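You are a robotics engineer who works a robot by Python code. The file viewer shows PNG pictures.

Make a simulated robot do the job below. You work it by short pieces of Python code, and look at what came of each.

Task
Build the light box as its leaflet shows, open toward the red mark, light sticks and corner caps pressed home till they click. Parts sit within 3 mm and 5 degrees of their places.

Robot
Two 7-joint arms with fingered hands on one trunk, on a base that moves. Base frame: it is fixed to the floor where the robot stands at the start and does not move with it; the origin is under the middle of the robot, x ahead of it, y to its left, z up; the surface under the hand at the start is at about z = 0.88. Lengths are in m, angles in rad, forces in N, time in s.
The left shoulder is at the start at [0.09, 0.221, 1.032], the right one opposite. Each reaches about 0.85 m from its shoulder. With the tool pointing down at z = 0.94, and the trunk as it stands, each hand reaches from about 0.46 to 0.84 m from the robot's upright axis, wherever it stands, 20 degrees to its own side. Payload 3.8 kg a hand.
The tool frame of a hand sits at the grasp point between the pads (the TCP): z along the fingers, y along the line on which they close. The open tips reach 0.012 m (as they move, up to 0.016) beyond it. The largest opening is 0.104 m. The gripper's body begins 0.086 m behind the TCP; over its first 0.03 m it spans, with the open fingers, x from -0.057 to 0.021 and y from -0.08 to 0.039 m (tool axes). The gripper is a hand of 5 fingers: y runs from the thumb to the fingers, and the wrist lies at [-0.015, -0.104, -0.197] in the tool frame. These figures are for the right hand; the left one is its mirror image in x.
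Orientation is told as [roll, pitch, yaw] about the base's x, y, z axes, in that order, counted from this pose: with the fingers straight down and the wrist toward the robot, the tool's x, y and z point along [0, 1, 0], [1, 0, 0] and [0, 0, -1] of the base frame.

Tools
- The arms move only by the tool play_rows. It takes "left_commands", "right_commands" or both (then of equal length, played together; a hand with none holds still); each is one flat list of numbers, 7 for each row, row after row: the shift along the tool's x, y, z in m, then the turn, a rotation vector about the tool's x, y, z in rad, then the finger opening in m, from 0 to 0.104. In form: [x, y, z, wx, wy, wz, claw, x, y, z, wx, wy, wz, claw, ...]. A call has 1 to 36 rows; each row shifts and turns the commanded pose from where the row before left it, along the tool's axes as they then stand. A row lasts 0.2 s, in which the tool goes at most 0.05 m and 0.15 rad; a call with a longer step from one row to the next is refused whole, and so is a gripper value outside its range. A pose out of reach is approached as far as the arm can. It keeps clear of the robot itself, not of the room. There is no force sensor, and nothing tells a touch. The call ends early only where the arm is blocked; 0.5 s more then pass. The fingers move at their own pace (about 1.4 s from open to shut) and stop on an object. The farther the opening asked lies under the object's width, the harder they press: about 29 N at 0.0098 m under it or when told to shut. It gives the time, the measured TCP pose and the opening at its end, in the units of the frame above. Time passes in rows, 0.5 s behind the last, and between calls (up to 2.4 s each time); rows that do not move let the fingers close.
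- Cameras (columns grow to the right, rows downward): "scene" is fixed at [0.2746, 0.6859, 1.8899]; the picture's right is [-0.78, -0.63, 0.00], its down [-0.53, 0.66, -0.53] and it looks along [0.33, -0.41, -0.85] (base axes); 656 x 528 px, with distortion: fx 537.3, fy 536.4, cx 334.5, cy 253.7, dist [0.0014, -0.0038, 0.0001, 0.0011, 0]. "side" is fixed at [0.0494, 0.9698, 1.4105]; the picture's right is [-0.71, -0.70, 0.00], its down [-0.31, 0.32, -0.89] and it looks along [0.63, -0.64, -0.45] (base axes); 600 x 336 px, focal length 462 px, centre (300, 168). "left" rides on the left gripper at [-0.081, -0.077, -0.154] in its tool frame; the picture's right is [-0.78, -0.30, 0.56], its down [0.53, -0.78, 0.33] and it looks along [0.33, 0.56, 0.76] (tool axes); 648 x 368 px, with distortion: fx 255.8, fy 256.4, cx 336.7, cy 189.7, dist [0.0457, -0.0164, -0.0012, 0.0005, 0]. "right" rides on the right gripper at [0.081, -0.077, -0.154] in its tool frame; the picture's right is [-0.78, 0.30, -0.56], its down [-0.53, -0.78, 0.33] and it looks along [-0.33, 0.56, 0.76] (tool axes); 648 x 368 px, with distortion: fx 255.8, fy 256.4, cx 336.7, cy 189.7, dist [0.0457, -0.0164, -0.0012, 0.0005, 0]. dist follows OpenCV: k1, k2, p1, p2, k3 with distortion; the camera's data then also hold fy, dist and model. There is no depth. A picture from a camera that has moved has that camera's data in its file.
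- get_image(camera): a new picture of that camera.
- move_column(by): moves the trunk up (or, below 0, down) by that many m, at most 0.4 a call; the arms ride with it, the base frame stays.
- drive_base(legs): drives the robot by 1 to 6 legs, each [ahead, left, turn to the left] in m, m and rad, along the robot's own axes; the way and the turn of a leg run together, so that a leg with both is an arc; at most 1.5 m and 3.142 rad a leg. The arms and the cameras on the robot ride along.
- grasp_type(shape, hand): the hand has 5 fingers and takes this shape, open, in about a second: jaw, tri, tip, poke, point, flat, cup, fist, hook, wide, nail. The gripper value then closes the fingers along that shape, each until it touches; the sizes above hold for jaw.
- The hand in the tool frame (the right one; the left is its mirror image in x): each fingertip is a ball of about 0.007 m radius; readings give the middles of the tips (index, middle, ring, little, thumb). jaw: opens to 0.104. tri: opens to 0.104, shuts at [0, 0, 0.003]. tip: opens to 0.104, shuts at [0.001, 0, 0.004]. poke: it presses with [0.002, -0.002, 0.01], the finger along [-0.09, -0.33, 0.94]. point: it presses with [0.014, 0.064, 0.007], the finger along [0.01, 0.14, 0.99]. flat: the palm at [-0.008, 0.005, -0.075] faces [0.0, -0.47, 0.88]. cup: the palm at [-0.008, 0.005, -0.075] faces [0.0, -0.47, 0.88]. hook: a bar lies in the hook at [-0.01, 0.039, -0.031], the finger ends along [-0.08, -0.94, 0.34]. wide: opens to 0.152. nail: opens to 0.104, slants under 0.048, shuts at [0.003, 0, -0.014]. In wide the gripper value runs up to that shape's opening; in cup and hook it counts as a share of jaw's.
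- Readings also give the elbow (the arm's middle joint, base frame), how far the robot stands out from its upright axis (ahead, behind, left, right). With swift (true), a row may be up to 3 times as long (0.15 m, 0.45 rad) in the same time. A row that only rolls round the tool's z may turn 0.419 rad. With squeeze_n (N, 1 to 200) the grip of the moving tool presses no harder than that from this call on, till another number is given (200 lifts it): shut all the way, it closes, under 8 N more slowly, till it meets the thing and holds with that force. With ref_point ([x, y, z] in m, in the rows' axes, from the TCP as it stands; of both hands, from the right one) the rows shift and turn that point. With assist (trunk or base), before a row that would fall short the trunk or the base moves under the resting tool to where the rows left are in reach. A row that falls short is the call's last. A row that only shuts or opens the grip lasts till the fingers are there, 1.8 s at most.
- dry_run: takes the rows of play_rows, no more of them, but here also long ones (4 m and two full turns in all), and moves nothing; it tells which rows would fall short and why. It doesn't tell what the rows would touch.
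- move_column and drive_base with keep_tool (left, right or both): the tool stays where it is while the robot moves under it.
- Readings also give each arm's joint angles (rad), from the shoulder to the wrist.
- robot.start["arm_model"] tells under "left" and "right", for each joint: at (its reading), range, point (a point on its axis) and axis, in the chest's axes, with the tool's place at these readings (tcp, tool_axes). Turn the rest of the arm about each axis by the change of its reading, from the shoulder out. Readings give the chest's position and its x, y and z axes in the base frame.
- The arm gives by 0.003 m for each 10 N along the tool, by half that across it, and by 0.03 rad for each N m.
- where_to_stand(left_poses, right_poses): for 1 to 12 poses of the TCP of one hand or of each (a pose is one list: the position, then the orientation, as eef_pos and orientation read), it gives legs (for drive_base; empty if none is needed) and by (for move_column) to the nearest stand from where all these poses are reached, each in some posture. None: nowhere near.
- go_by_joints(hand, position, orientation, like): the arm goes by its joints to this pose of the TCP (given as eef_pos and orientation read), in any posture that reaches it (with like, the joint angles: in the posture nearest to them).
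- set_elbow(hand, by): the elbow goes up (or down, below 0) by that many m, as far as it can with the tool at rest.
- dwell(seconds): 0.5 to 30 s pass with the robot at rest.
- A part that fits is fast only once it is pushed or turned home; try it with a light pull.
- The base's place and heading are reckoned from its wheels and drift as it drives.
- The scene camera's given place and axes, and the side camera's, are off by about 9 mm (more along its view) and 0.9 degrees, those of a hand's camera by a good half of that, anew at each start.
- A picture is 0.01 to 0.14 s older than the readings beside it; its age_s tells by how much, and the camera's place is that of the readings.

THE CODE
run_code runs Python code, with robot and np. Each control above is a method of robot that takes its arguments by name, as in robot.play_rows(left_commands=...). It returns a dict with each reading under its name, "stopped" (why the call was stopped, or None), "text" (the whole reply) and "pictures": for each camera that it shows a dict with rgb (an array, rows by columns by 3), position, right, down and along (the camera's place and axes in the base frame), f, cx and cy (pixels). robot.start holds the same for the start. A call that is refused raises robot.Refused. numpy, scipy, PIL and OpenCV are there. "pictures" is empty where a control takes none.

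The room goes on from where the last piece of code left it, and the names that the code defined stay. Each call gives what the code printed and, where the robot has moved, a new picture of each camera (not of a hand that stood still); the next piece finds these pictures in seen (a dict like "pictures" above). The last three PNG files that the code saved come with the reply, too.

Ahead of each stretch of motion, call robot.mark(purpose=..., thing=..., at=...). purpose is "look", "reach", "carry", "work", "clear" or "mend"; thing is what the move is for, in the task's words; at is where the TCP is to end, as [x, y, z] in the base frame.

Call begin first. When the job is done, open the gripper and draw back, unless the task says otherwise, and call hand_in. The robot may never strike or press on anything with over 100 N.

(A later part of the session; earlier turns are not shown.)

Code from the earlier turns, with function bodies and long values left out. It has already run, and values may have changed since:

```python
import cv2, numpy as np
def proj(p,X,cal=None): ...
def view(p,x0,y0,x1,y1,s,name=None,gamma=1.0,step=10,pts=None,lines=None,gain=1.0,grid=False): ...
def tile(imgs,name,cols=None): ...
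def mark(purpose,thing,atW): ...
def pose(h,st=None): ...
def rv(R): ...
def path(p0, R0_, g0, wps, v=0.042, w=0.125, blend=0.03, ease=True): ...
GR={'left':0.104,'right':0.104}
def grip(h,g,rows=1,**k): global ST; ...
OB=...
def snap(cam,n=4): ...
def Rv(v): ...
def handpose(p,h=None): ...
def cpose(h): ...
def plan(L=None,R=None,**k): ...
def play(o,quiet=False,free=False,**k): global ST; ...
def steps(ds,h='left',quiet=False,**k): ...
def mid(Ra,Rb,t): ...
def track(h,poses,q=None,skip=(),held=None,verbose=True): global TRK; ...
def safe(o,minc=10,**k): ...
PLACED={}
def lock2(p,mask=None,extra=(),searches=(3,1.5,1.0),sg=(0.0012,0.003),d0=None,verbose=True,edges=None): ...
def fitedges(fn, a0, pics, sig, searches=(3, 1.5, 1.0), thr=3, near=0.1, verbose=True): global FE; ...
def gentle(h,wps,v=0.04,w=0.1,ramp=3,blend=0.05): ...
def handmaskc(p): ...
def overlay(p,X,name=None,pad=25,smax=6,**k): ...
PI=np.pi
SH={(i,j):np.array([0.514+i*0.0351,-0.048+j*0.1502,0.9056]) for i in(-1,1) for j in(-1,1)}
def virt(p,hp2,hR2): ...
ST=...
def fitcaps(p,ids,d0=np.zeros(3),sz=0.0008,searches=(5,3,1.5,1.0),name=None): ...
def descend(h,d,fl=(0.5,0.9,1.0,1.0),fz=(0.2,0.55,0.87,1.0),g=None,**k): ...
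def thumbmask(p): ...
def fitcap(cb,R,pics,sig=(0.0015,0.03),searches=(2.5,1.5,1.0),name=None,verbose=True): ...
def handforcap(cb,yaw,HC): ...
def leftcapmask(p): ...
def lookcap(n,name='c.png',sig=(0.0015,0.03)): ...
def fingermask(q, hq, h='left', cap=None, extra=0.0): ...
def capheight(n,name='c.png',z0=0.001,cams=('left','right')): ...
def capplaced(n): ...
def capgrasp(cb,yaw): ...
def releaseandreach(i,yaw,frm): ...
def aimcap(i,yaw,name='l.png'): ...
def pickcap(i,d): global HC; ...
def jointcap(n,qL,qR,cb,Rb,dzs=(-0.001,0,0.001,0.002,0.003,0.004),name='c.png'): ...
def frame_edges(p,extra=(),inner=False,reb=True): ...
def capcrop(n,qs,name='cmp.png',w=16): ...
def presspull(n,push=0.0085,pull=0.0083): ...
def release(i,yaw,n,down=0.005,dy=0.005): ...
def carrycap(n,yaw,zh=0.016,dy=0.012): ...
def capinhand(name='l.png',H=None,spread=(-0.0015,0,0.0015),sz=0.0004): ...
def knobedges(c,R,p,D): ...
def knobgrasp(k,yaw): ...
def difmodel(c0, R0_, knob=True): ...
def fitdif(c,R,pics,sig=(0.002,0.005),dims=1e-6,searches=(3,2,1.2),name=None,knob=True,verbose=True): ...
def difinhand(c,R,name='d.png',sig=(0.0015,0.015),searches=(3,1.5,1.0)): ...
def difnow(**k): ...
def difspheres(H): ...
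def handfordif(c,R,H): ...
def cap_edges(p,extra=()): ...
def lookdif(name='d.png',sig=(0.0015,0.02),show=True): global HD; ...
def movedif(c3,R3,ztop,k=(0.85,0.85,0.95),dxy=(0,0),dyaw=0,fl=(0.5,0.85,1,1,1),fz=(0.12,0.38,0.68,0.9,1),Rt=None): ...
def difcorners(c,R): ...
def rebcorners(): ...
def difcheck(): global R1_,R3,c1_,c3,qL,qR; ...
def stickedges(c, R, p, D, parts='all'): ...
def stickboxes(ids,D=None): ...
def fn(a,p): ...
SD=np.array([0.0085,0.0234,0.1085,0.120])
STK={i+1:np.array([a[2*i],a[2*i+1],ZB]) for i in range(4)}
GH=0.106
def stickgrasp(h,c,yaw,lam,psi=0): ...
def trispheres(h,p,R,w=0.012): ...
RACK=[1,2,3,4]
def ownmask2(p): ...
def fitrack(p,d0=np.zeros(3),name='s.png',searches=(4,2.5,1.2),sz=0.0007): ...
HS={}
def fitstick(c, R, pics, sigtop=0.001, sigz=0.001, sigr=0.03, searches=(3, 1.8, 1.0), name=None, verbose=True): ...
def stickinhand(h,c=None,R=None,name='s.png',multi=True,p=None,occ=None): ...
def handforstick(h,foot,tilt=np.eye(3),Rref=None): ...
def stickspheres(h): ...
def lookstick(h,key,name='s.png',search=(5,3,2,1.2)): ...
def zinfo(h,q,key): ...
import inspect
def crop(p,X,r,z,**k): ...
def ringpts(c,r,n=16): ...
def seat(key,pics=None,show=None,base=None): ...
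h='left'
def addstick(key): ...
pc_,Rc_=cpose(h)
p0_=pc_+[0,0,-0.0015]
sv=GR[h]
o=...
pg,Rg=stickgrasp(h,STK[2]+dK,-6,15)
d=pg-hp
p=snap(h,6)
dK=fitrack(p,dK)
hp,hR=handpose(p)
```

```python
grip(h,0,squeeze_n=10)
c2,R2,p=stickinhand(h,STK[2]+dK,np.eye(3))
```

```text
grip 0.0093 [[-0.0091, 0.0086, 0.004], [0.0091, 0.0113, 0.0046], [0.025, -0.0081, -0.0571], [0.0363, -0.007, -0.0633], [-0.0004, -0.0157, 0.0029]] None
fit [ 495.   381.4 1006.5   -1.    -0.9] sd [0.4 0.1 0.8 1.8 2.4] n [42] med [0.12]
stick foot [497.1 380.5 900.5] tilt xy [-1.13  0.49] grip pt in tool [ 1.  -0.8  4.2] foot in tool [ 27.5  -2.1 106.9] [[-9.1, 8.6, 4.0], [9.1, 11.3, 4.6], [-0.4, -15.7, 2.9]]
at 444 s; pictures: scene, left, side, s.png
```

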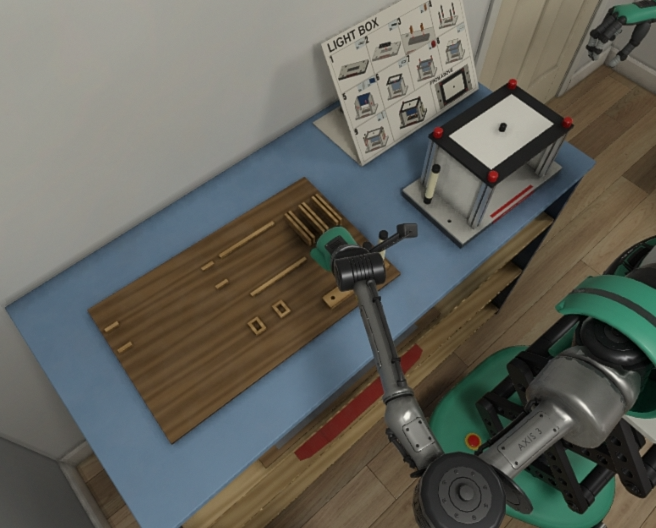

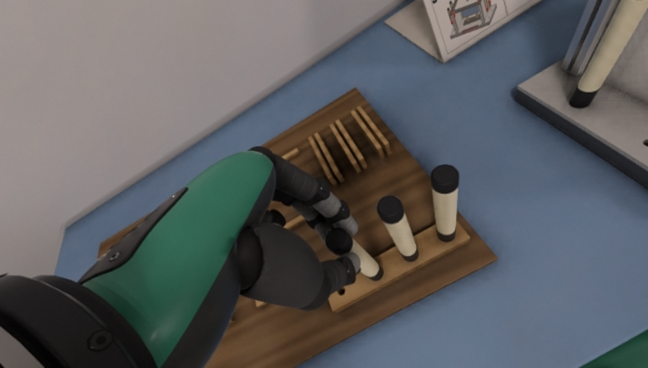

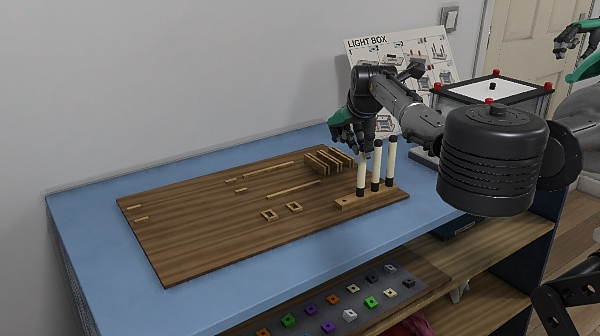

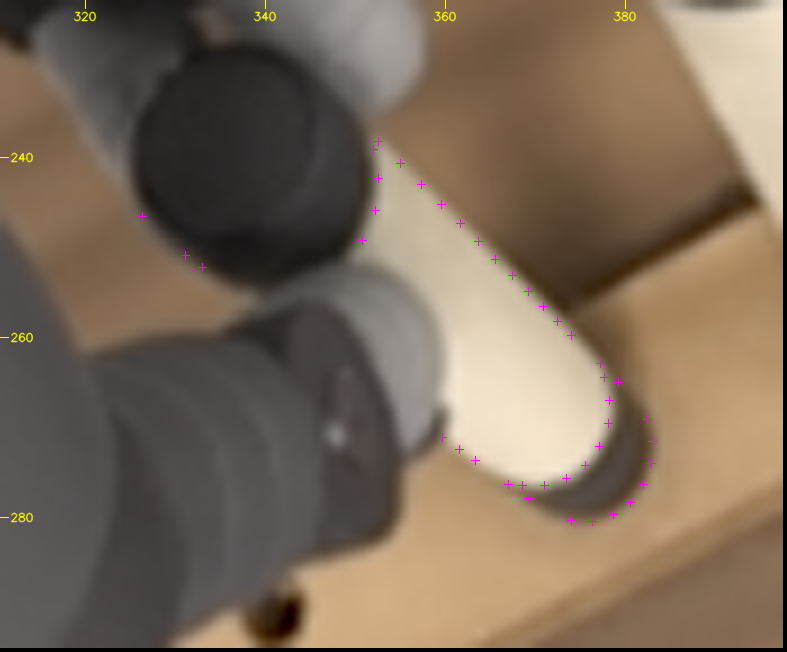

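```python
key=(-1,1); H=SH[key]
pc_,Rc_=cpose(h)
RACK.remove(2); ob2=OB.pop('st2')
pT,RT=handforstick(h,H+[0,0.003,0.020])
print(pT,np.degrees(rv(RT@Rc_.T)))
up=pc_+[0,0,0.030]
for xv in (0.445,0.455):
    wps=[(pc_+[0,0,0.026],Rc_,0),(np.r_[xv,pc_[1]-0.012,up[2]+0.01],Rc_,0),(np.r_[xv,0.27,up[2]+0.012],RT,0),(pT+[0,0.035,0.008],RT,0),(pT,RT,0)]
    o=gentle(h,wps,v=0.036,blend=0.018)
    print(len(o[h])); print(np.round([q[0] for q in o[h]],3).tolist())
    track(h,o[h][2:],held=stickspheres(h))
track(h,[(pT+[0,-0.003,-0.022],RT,0.032)])
```

```text
[0.4796 0.1052 1.036 ] [0.5428 0.8323 0.    ]
13
[[0.495, 0.382, 1.019], [0.49, 0.381, 1.032], [0.47, 0.376, 1.043], [0.447, 0.36, 1.05], [0.445, 0.327, 1.051], [0.445, 0.292, 1.052], [0.449, 0.257, 1.051], [0.457, 0.224, 1.049], [0.466, 0.19, 1.047], [0.475, 0.156, 1.045], [0.479, 0.131, 1.042], [0.48, 0.114, 1.038], [0.48, 0.105, 1.036]]
left n 11 bad [] margin 0.10 end q [ 1.44  0.88 -1.27  2.26  0.98 -1.34  1.35] elbow [0.28 0.49 1.16] zmin 1.16 clear [(7, 'plate', 0, 10, 'held'), (9, 'plate', 0, 9, 'held'), (10, 'fr3', 9, 10)]
13
[[0.495, 0.382, 1.019], [0.491, 0.381, 1.032], [0.473, 0.375, 1.044], [0.455, 0.355, 1.05], [0.455, 0.322, 1.051], [0.455, 0.288, 1.052], [0.458, 0.254, 1.051], [0.464, 0.221, 1.049], [0.471, 0.188, 1.047], [0.477, 0.155, 1.045], [0.479, 0.13, 1.041], [0.48, 0.113, 1.038], [0.48, 0.105, 1.036]]
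left n 11 bad [] margin 0.13 end q [ 1.44  0.89 -1.28  2.26  0.98 -1.33  1.35] elbow [0.28 0.49 1.16] zmin 1.16 clear [(7, 'plate', 0, 10, 'held'), (8, 'plate', 0, 9, 'held'), (10, 'fr3', 9, 10)]
left n 1 bad [] margin 0.25 end q [ 1.39  0.88 -1.3   2.26  0.91 -1.31  1.37] elbow [0.28 0.49 1.15] zmin 1.15 clear [(8, 'fr3', 8, 0)]
at 444 s; pictures: none, as the robot has not moved
```

```python
xv=0.455
wps=[(pc_+[0,0,0.034],Rc_,0),(np.r_[xv,pc_[1]-0.015,up[2]+0.012],Rc_,0),(np.r_[xv,0.27,up[2]+0.012],RT,0),(pT+[0,0.035,0.008],RT,0),(pT,RT,0)]
o=gentle(h,wps,v=0.032,blend=0.015,ramp=4)
print(np.round([q[0] for q in o[h]],4).tolist()[:5])
mark('carry','light stick 2',pT-[0,0.003,0.02])
if safe({h:o[h]},-20,held=stickspheres(h),skip=('rack',)) and TRK['clear']>=6:
    play(o,free=True)
    q,c2,R2=lookstick(h,key)
```

```text
[[0.495, 0.3819, 1.0164], [0.4949, 0.3819, 1.0288], [0.4893, 0.3797, 1.0424], [0.4691, 0.372, 1.0494], [0.4551, 0.3509, 1.0522]]
left n 15 bad [] margin 0.13 end q [ 1.44  0.89 -1.28  2.26  0.98 -1.33  1.35] elbow [0.28 0.49 1.16] zmin 1.16 clear [(5, 'tray', 0, 0, 'held'), (7, 'plate', 0, 14, 'held'), (8, 'plate', 0, 13, 'held')]
dry 15 rows: every row is in reach
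at 444 s; pictures: scene, side
```

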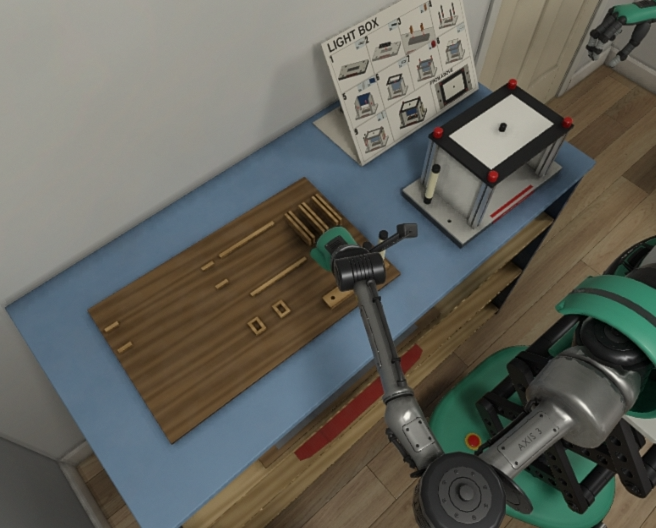

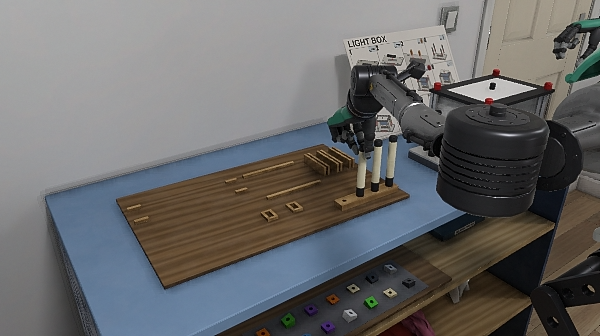

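```python
mark('carry','light stick 2',pT-[0,0.003,0.02])
play(o,free=True)
q,c2,R2=lookstick(h,key)
```

```text
left miss mm [-0.4 -1.5 -1.3] deg [ 0.   -0.02 -0.13] w 7.8 q [ 1.51  0.9  -1.35  2.26  1.   -1.3   1.38] t 447.2
left lock n 105 / 204 med 0.16 d [-1.1 -1.8 -0.5  2.5  1.1 -0.3]
Traceback (most recent call last):
  File "code320", line 3, in <module>
    q,c2,R2=lookstick(h,key)
            ~~~~~~~~~^^^^^^^
  File "code302", line 6, in lookstick
    c2,R2,q=stickinhand(h,p=q,name=None,occ=[b for k,b in PLACED.items() if k.startswith('fr') or k.startswith('cap')])
                                                                            ^^^^^^^^^^^^
AttributeError: 'tuple' object has no attribute 'startswith'
at 447 s; pictures: scene, left, side
```

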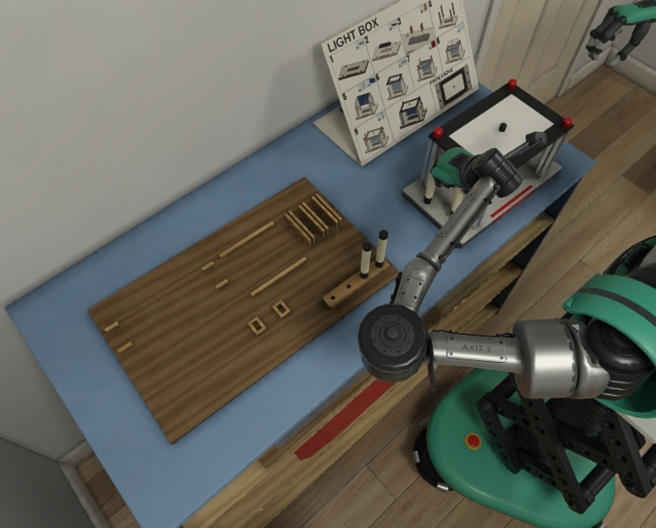

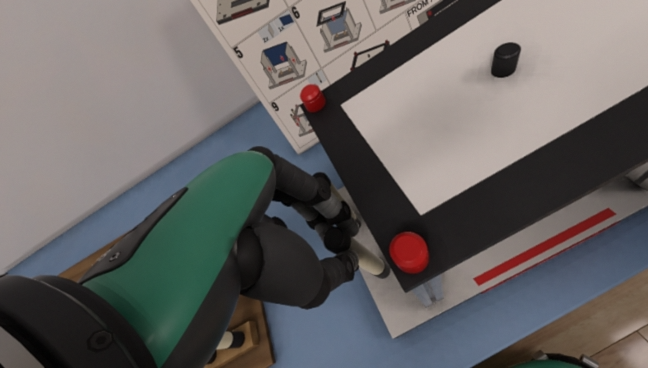

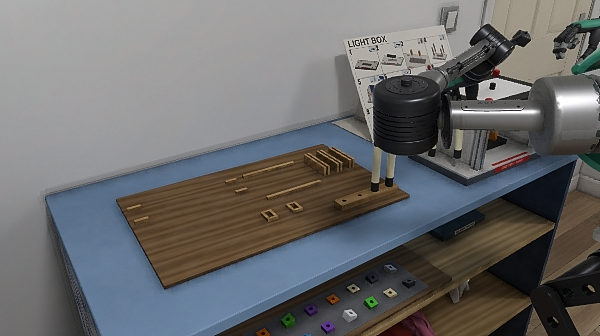

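```python
def lookstick(h,key,name='s.png',search=(5,3,2,1.2),multi=True):
    p=snap(h,6); hp,hR=handpose(p); c=hp+hR@HS[h][0]; R=hR@HS[h][1]; ex_=[(c+R@[0,0,0.06],R,np.array([0.023,0.023,0.124]))]
    q=lock2(p,handmaskc(p),ex_,searches=search,sg=(0.0012,0.0025)); lk=q['lk']
    c2,R2,q=stickinhand(h,p=q,name=None,multi=multi,occ=[b for k,b in PLACED.items() if isinstance(k,str) and (k.startswith('fr') or k.startswith('cap'))])
    tip=c2-R2[:,2]*0.012; H=SH[key]; print('TIP - hole',np.round((tip-H)*1000,2),'foot - hole',np.round((c2-H)*1000,2))
    X=stickedges(c2,R2,q,SD)[0][FE['ob'][0][1]]; uv=proj(q,np.array([H]))[0]; ring=[H+[0.0045*np.cos(t),0.0045*np.sin(t),0] for t in np.linspace(0,2*PI,8,endpoint=False)]
    tile([view(q,uv[0]-55,uv[1]-55,uv[0]+55,uv[1]+40,7,gamma=0.7,gain=1.2,pts=list(X)+ring+list(lk)),overlay(q,lk,smax=2.5)],name)
    return q,c2,R2
q,c2,R2=lookstick(h,key)
def fixview(c,R,key,name='s2.png',r=22,z=14):
    ims=[]
    for cam in('side','scene'):
        p=snap(cam,8); uv=proj(p,np.array([SH[key]+[0,0,0.02]]))[0]
        ims.append(view(p,uv[0]-r,uv[1]-r,uv[0]+r,uv[1]+r,z,pts=ringpts(c,0.0085)+ringpts(c+R[:,2]*0.0234,0.0085)+ringpts(c-R[:,2]*0.012,0.004,6)+ringpts(SH[key],0.0045,8),gamma=0.8))
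    tile(ims,name)
fixview(c2,R2,key)
```

```text
left lock n 105 / 204 med 0.17 d [-1.1 -1.8 -0.5  2.4  1.1 -0.2]
fit [ 478.9  105.  1031.5   -0.7    1.2] sd [0.3 0.2 0.8 1.9 2.4] n [42] med [0.13]
stick foot [476.2  96.8 925.8] tilt xy [1.45 4.47] grip pt in tool [1.8 0.2 4.2] foot in tool [ 19.8  -2.8 108.6] [[-8.4, 8.6, 4.1], [8.4, 11.4, 3.0], [-0.6, -13.9, 3.1]]
TIP - hole [-3.02 -6.38  8.28] foot - hole [-2.71 -5.45 20.24]
at 447 s; pictures: s.png, s2.png
```

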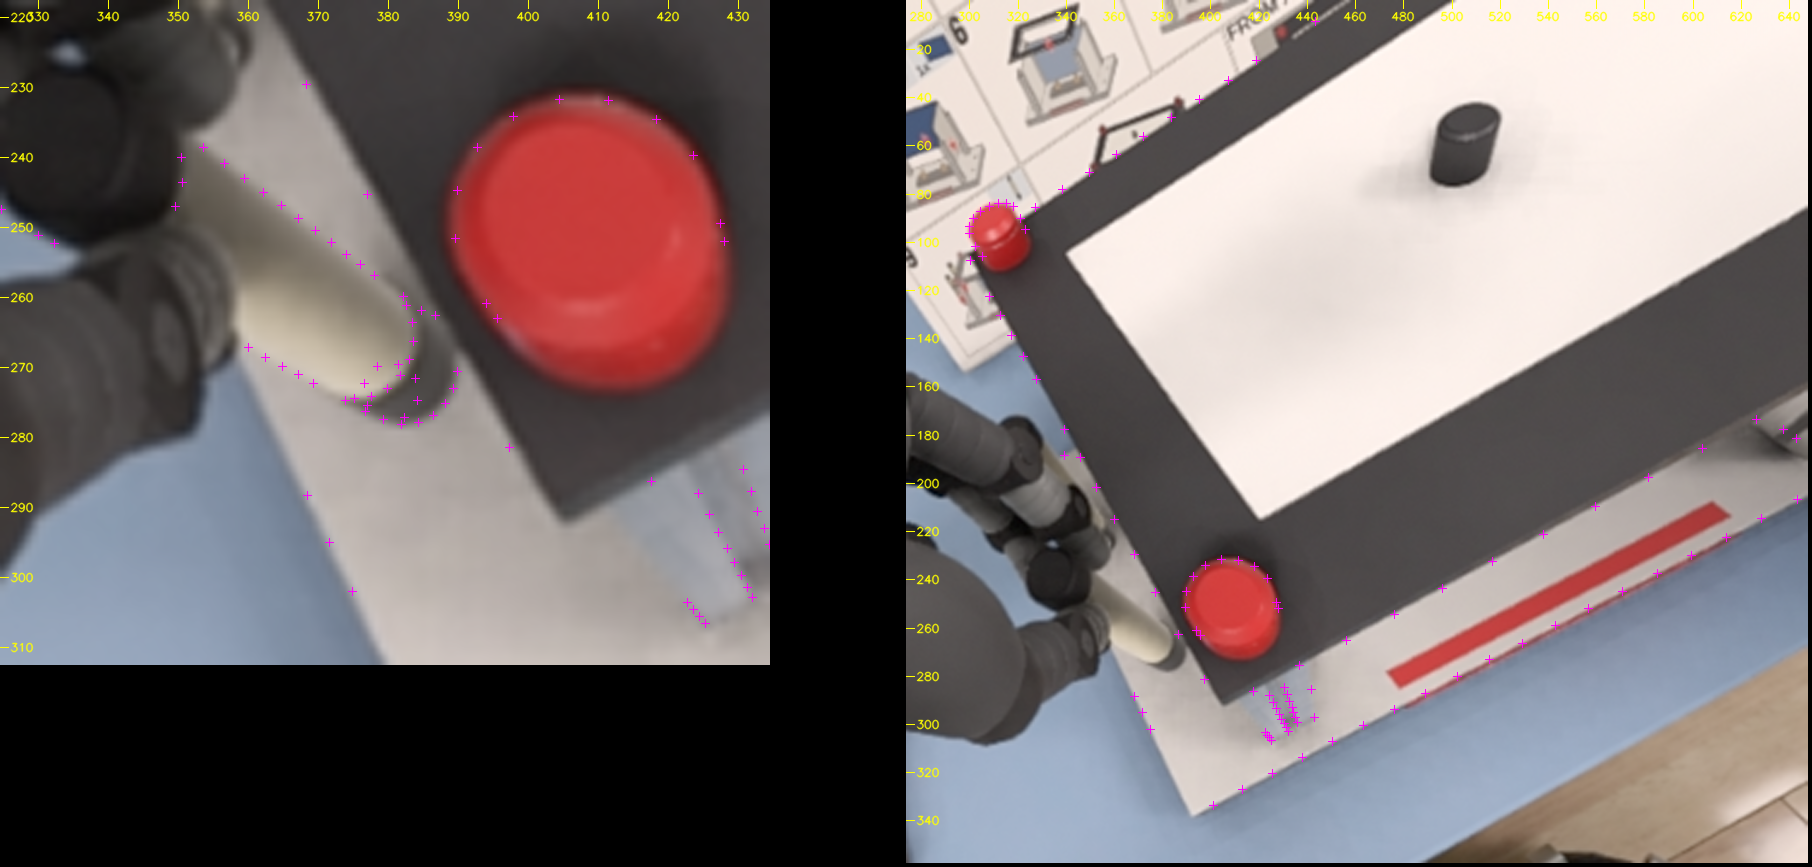

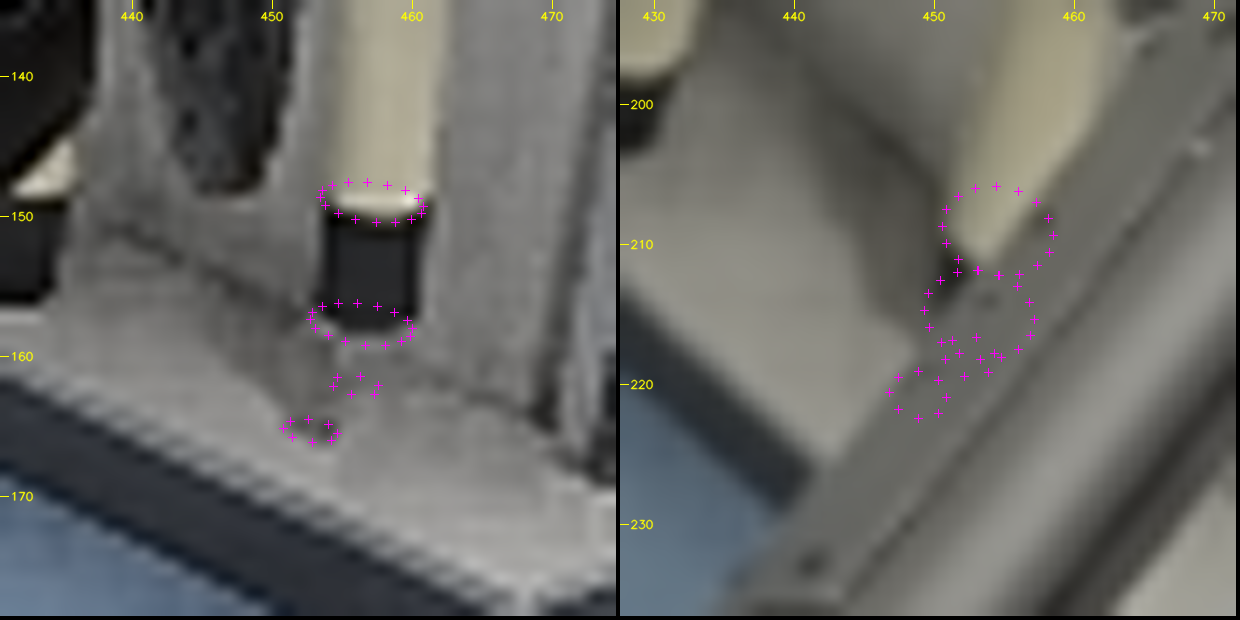

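```python
seat(key,base=c2)
def aimstick(h,q,c2,R2,foot,frac=1.0):
    """command that puts the stick upright with its foot at foot, as a change from the pose seen in q"""
    hp,hR=handpose(q); pc,Rc=cpose(h); dR=Rv(frac*np.cross(R2[:,2],[0,0,1]))
    hp2=foot+dR@(hp-c2); return pc+(hp2-hp),dR@Rc
pT,RT=aimstick(h,q,c2,R2,H+[0,0,0.0145]); pc_,Rc_=cpose(h); print((pT-pc_)*1000,np.degrees(rv(RT@Rc_.T)))
o={h:[(pc_+(pT-pc_)*[a,a,b],mid(Rc_,RT,a),0) for a,b in zip((0.3,0.7,1,1),(0.1,0.4,0.8,1))]}
if safe(o,5):
    mark('carry','light stick 2',pT); play(o)
    q,c2,R2=lookstick(h,key); fixview(c2,R2,key); seat(key,base=c2)
```

```text
seat (collar top, foot) above home [(np.float64(0.8), np.float64(2.2)), (np.float64(0.1), np.float64(11.3))]
[-0.0722 -3.1697 -5.4555] [ 4.4745 -1.446  -0.    ]
left n 4 bad [] margin 0.25 end q [ 1.53  0.84 -1.38  2.26  0.95 -1.37  1.38] elbow [0.29 0.48 1.18] zmin 1.18 clear [(5, 'fr3', 9, 2), (6, 'fr3', 9, 1), (6, 'fr3', 9, 3)]
dry 4 rows: every row is in reach
left miss mm [-1.   0.   1.9] deg [ 0.11  0.1  -0.06] w 7.8 q [ 1.53  0.83 -1.38  2.26  0.95 -1.38  1.38] t 448.3
left lock n 98 / 197 med 0.11 d [ 0.3 -0.9  0.5  0.5  0.5 -1.8]
fit [ 478.5  101.4 1027.     2.5   -2. ] sd [0.4 0.2 0.8 5.7 6.5] n [20] med [0.19]
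stick foot [478.4 101.4 921. ] tilt xy [ 0.03 -0.  ] grip pt in tool [1.6 0.2 3.9] foot in tool [ 19.3  -2.6 108.4] [[-8.4, 8.6, 4.1], [8.4, 11.4, 3.0], [-0.6, -13.9, 3.1]]
TIP - hole [-0.49 -0.84  3.39] foot - hole [-0.48 -0.84 15.39]
seat (collar top, foot) above home [(np.float64(1.6), np.float64(2.6)), (np.float64(2.2), np.float64(4.7))]
at 448 s; pictures: scene, left, side, s.png, s2.png
```

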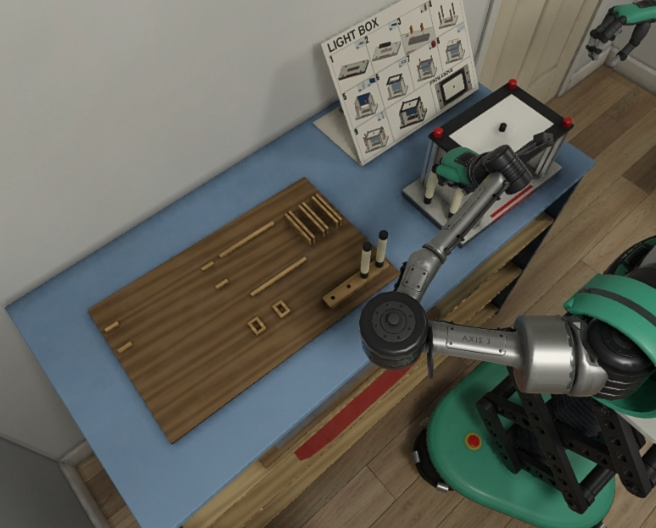

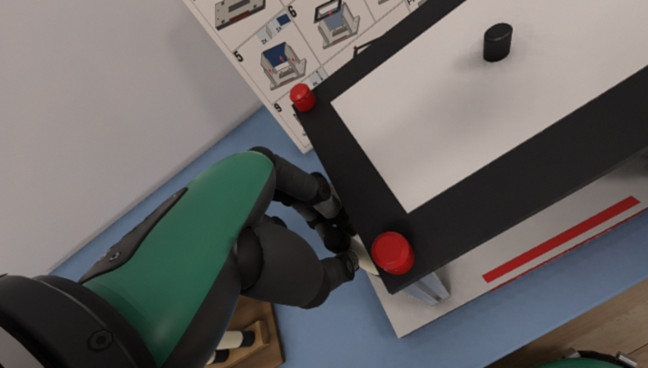

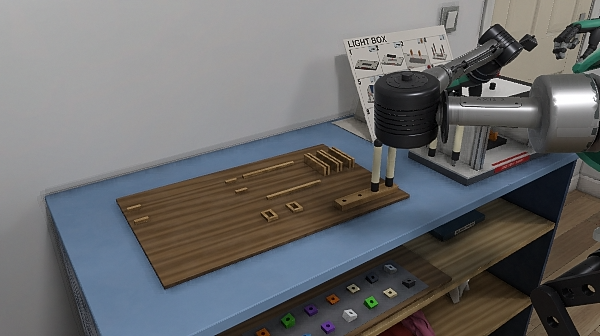

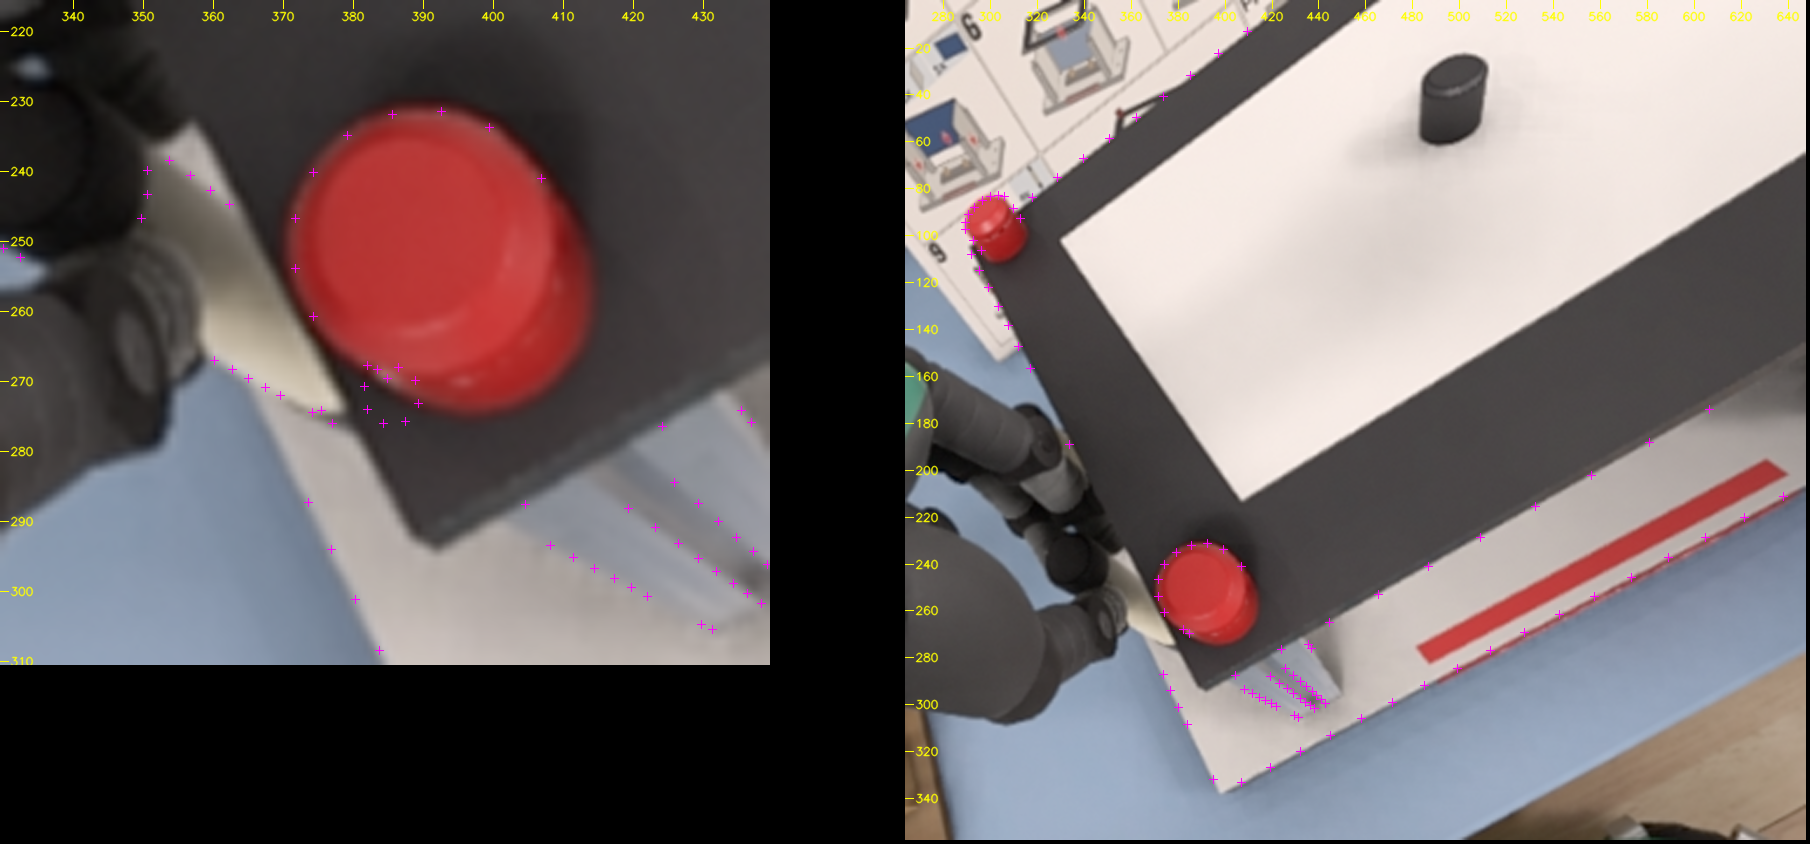

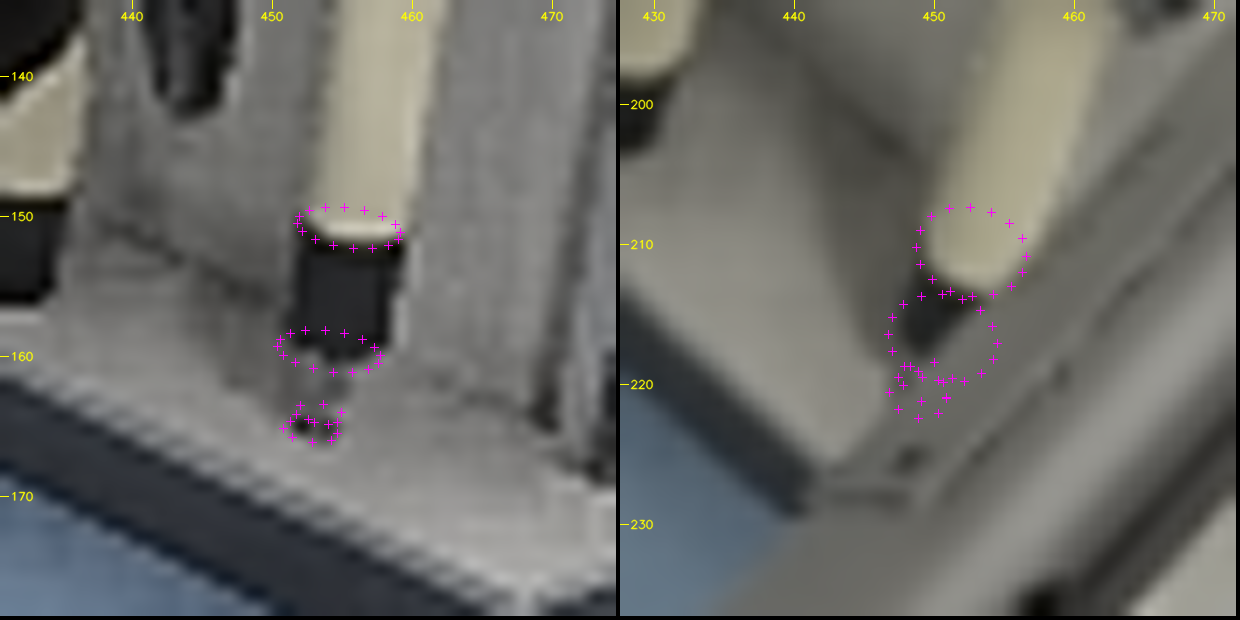

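```python
sB=snap('side',10); cB=snap('scene',10)
def off2d(p,c,R,zmax=0.045):
    # image offset (mm along picture right / down) of the lower part of a stick
    r_=np.array(p['right']); d_=np.array(p['down'])
    def fn(a,p):
        X,T=stickedges(c+a[0]*r_+a[1]*d_,R,p,SD)[:2]; X0=stickedges(c,R,p,SD)[0]
        if len(X0)!=len(X): X0=X
        m=(X0-c)@R[:,2]<zmax; return X[m],T[m]
    a=fitedges(fn,[0,0],[p],[0.003,0.003],searches=(1.5,1.0),verbose=True); return a
for p_ in (sB,cB):
    a1=off2d(p_,SH[(1,1)],np.eye(3)); a2=off2d(p_,c2,R2); print('diff right/down mm',np.round((a2-a1)*1000,2),np.round(p_['right'],2),np.round(p_['down'],2))
ray=np.array(q['position'])-c2; ray/=np.linalg.norm(ray); print('ray',ray,[ (np.round(ray@p_['right'],2),np.round(ray@p_['down'],2)) for p_ in (sB,cB)])
```

```text
(fn, a0, pics, sig, searches=(3, 1.5, 1.0), thr=3, near=0.1, verbose=True)
fit [0.5 0.2] sd [0.3 0.2] n [25] med [0.15]
fit [ 1.2 -1.9] sd [0.3 0.2] n [26] med [0.1]
diff right/down mm [ 0.71 -2.1 ] [-0.71 -0.7   0.  ] [-0.31  0.32 -0.89]
fit [ 0.4 -0.1] sd [0.2 0.2] n [26] med [0.14]
fit [ 1.3 -2. ] sd [0.2 0.3] n [21] med [0.09]
diff right/down mm [ 0.89 -1.88] [-0.78 -0.63  0.  ] [-0.53  0.66 -0.53]
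ray [-0.267  -0.4235  0.8656] [(np.float64(0.49), np.float64(-0.83)), (np.float64(0.47), np.float64(-0.6))]
at 448 s; pictures: none, as the robot has not moved
```

```python
mark('carry','light stick 2',H+[0,0,0.116])
descend(h,[0.0007,0.0013,-0.0105],fl=(0.8,1,1,1,1),fz=(0.1,0.3,0.6,0.9,1))
def fix3(key,ref=(1,1),c=None,R=np.eye(3)):
    c=SH[key] if c is None else c; A=[];b=[]
    for cam in('side','scene'):
        p_=snap(cam,10); a1=off2d(p_,SH[ref],np.eye(3)); a2=off2d(p_,c,R); A+=[p_['right'],p_['down']]; b+=list(a2-a1)
    print('right/down',np.round(np.array(b)*1000,2))
    x=np.linalg.lstsq(np.array(A),np.array(b),rcond=None)[0]; print('foot - hole',np.round((c+x-SH[key])*1000,2)); return c+x
cf=fix3(key,c=H+[0,0,0.007]); fixview(H+[0,0,0.007],np.eye(3),key); print(pose(h)[0]-cpose(h)[0])
q,c2,R2=lookstick(h,key,multi=False)
```

```text
left miss mm [-0.5 -0.8  1.4] deg [ 0.1  -0.02  0.  ] w 7.8 q [ 1.52  0.84 -1.4   2.26  0.92 -1.35  1.39] t 449.6
fit [0.7 0.2] sd [0.3 0.2] n [25] med [0.15]
fit [ 0.3 -1.3] sd [0.2 0.2] n [26] med [0.14]
fit [ 0.3 -0.1] sd [0.2 0.2] n [26] med [0.15]
fit [-0. -1.] sd [0.2 0.3] n [22] med [0.16]
right/down [-0.35 -1.53 -0.32 -0.94]
foot - hole [0.3  0.16 8.66]
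[-0.0005 -0.0008  0.0014]
left lock n 104 / 206 med 0.13 d [-1.4 -1.2  0.3  0.3  1.8  0.2]
fit [ 479.1  102.7 1017.6    0.5   -0.8] sd [0.4 0.2 0.8 5.7 6.5] n [19] med [0.24]
stick foot [480.2 102.8 911.6] tilt xy [-0.61 -0.07] grip pt in tool [1.5 0.1 3.7] foot in tool [ 19.6  -1.8 108.1] [[-8.4, 8.6, 4.1], [8.4, 11.4, 3.0], [-0.6, -13.9, 3.1]]
TIP - hole [ 1.4   0.61 -5.96] foot - hole [1.28 0.6  6.04]
at 450 s; pictures: scene, left, side, s2.png, s.png
```

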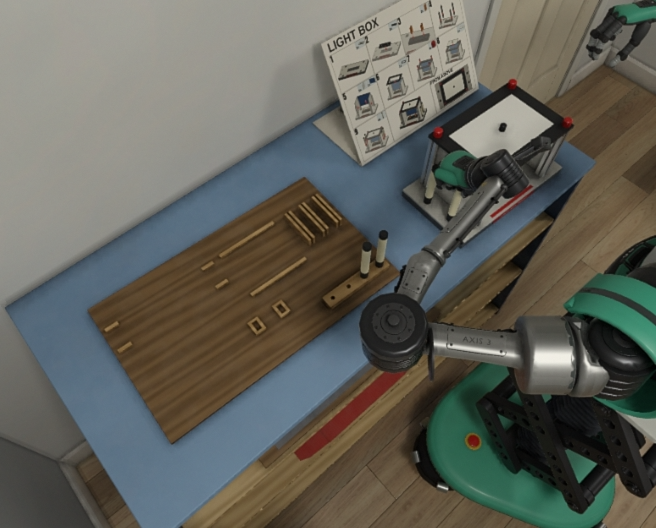

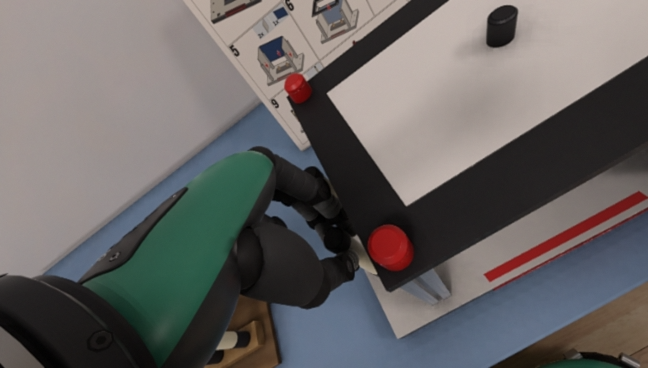

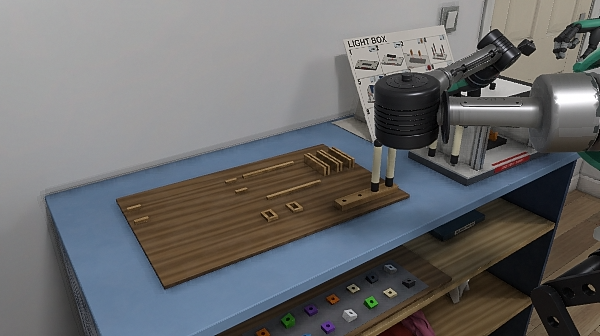

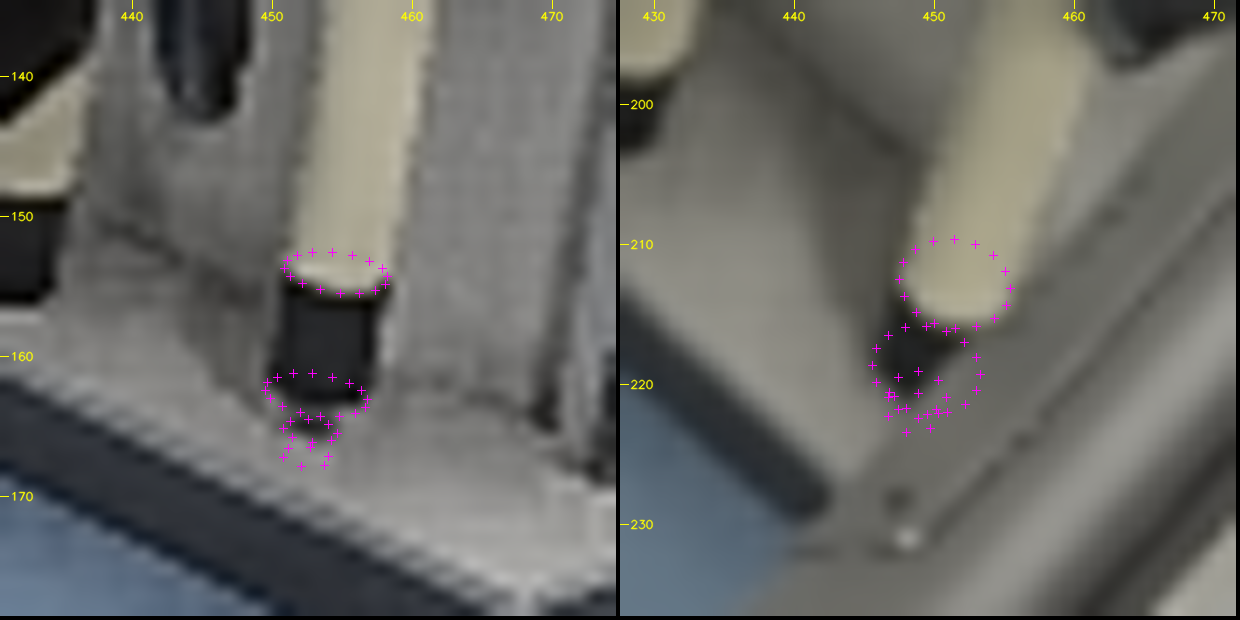

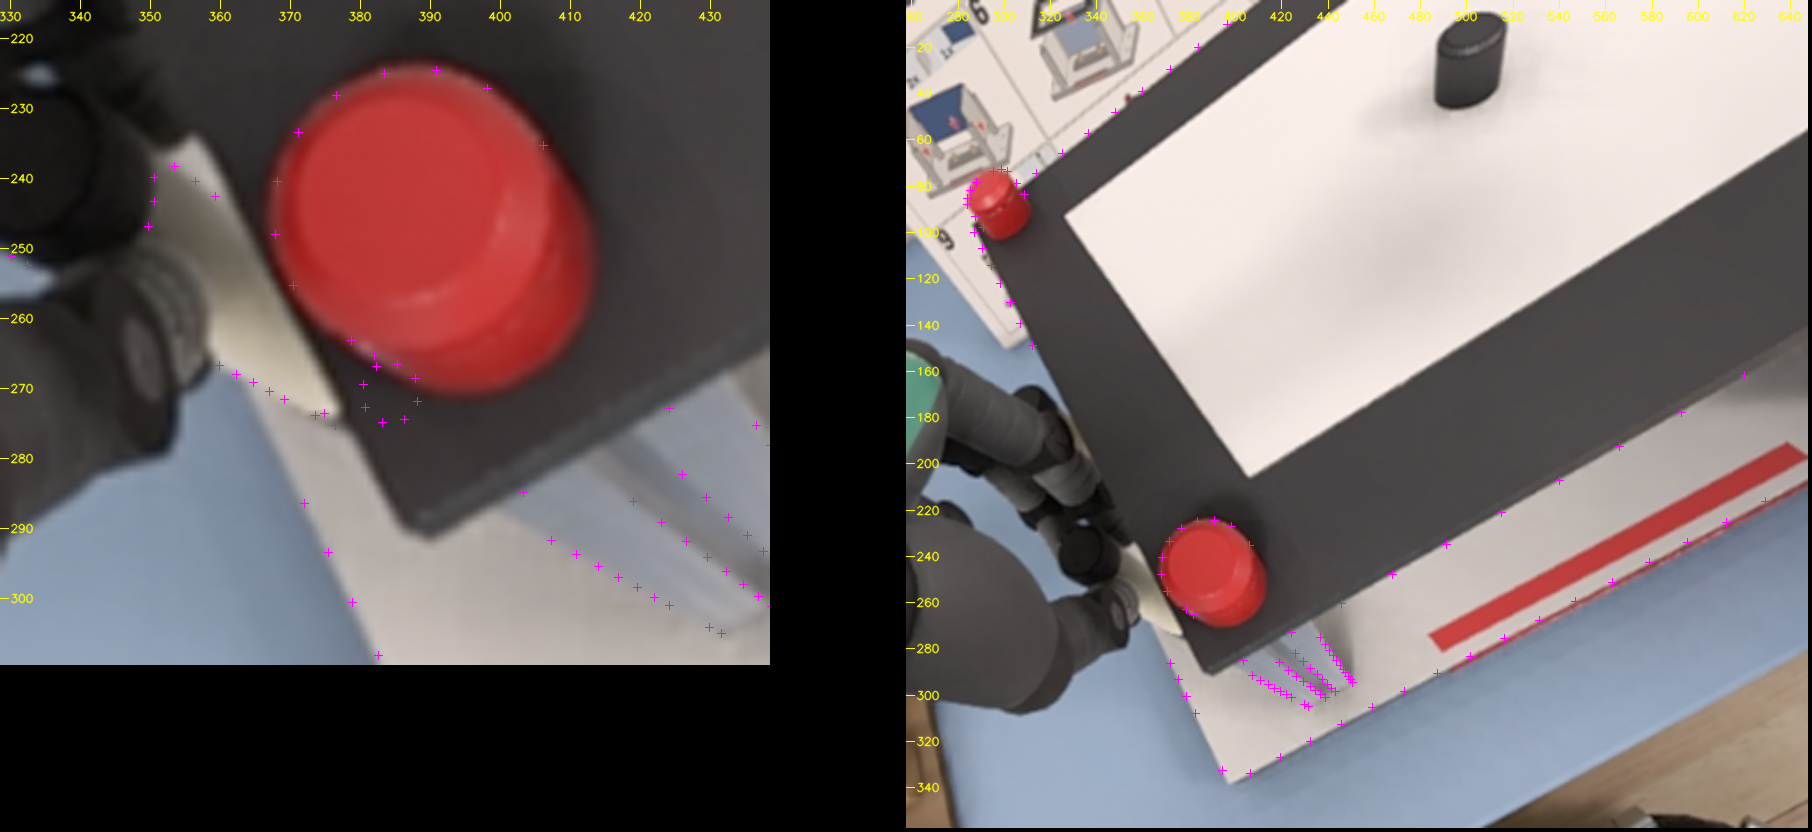

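```python
mark('work','light stick 2',H+[0,0,0.108])
steps([(0,0,-0.002),(0,0,-0.0025)],h)
steps([(0,0,0),(0,0,0),(0,0,-0.002),(0,0,-0.0025),(0,0,-0.0022),(0,0,-0.002),(0,0,0)],h,squeeze_n=24)
cf=fix3(key,c=H+[0,0,0.001]); fixview(H,np.eye(3),key); seat(key); print(ST['left_fingertips'])
```

```text
steps read [ 1.   0.6 -2.9] off [ 0.5 -0.2  3. ] [ 0.15 -0.14  0.  ] w 0.0079
steps read [-0.5 -1.  -7.2] off [ 0.  -1.2  4.5] [ 0.   -0.41 -0.11] w 0.0076
fit [0.4 0.4] sd [0.3 0.3] n [25] med [0.24]
fit [-0.8  1.1] sd [0.3 0.2] n [26] med [0.25]
fit [ 0.3 -0.1] sd [0.2 0.2] n [26] med [0.14]
fit [-1.3  0.2] sd [0.2 0.2] n [25] med [0.11]
right/down [-1.2   0.61 -1.64  0.26]
foot - hole [1.33 0.65 0.05]
seat (collar top, foot) above home [(np.float64(-1.4), np.float64(0.2)), (np.float64(-0.9), np.float64(0.7))]
[[-0.0063, 0.0073, 0.0046], [0.0125, 0.0109, 0.0026], [0.0253, -0.0033, -0.066], [0.0365, -0.006, -0.0701], [0.0005, -0.0124, 0.002]]
at 452 s; pictures: scene, left, side, s2.png
```

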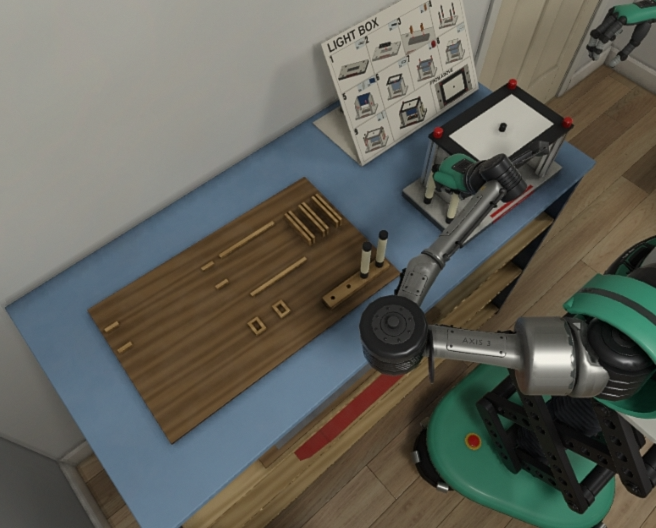

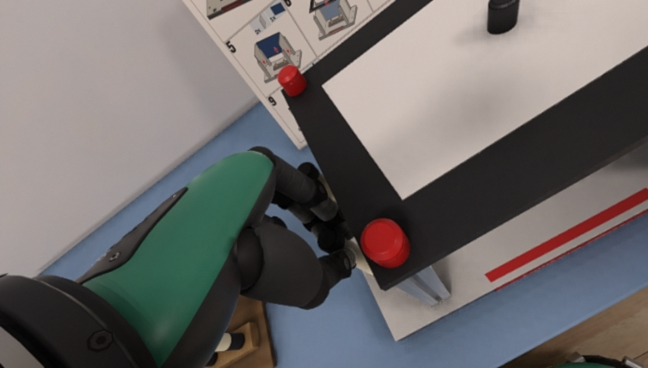

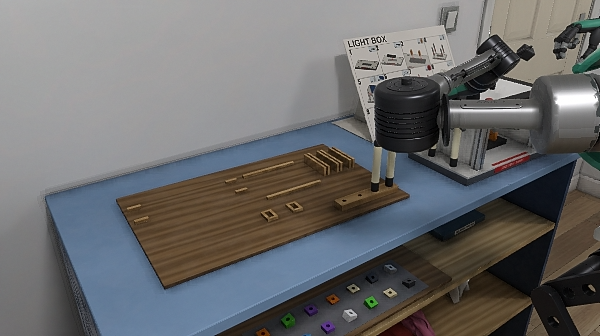

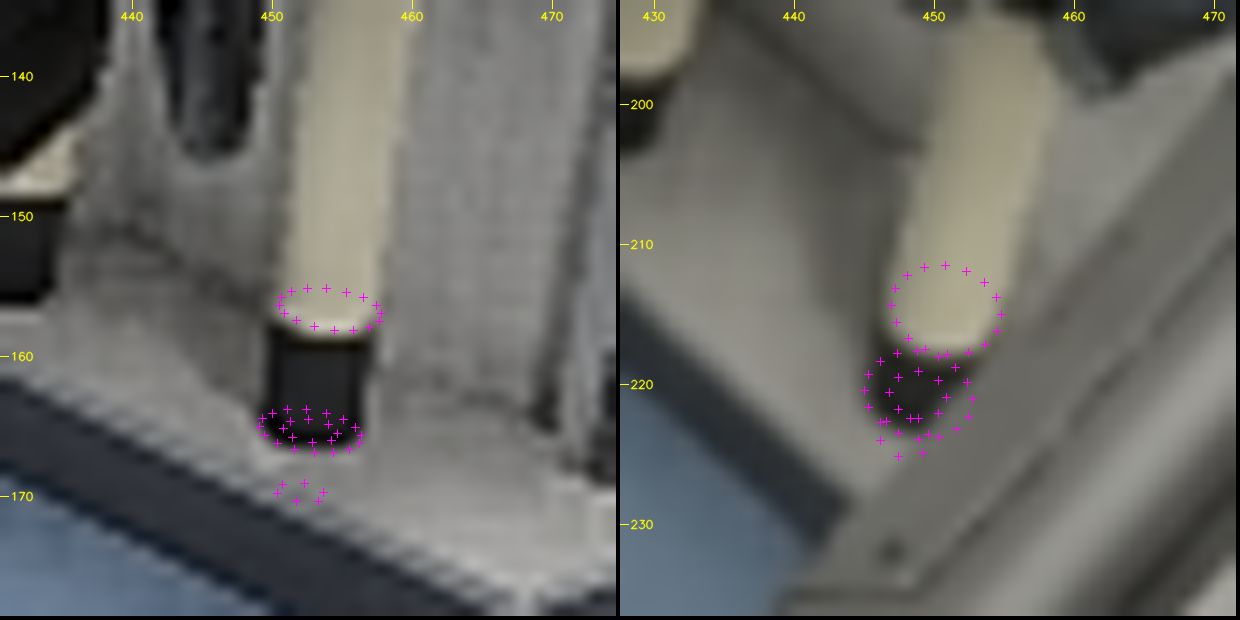

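```python
mark('work','light stick 2',H+[0,0,0.109])
steps([(0,0,0.003),(0,0,0.003),(0,0,0)],h)
cf=fix3(key,c=H); seat(key,show='s.png'); zinfo(h,snap(h,1),key)
```

```text
steps read [0.9 0.  1.9] off [ 0.9 -1.2  0.4] [ 0.22  0.03 -0.22] w 0.0065
fit [0.1 0.3] sd [0.3 0.2] n [25] med [0.26]
fit [-0.4  0.2] sd [0.2 0.2] n [26] med [0.16]
fit [ 0.3 -0.1] sd [0.2 0.2] n [26] med [0.14]
fit [-0.5 -0.4] sd [0.2 0.2] n [21] med [0.11]
right/down [-0.44 -0.06 -0.85 -0.34]
foot - hole [ 0.92 -0.06 -0.3 ]
seat (collar top, foot) above home [(np.float64(-1.4), np.float64(0.3)), (np.float64(-0.4), np.float64(1.2))]
hand z over hole 108.2 cmd 106.9 reading 107.3
at 453 s; pictures: scene, side, s.png
```

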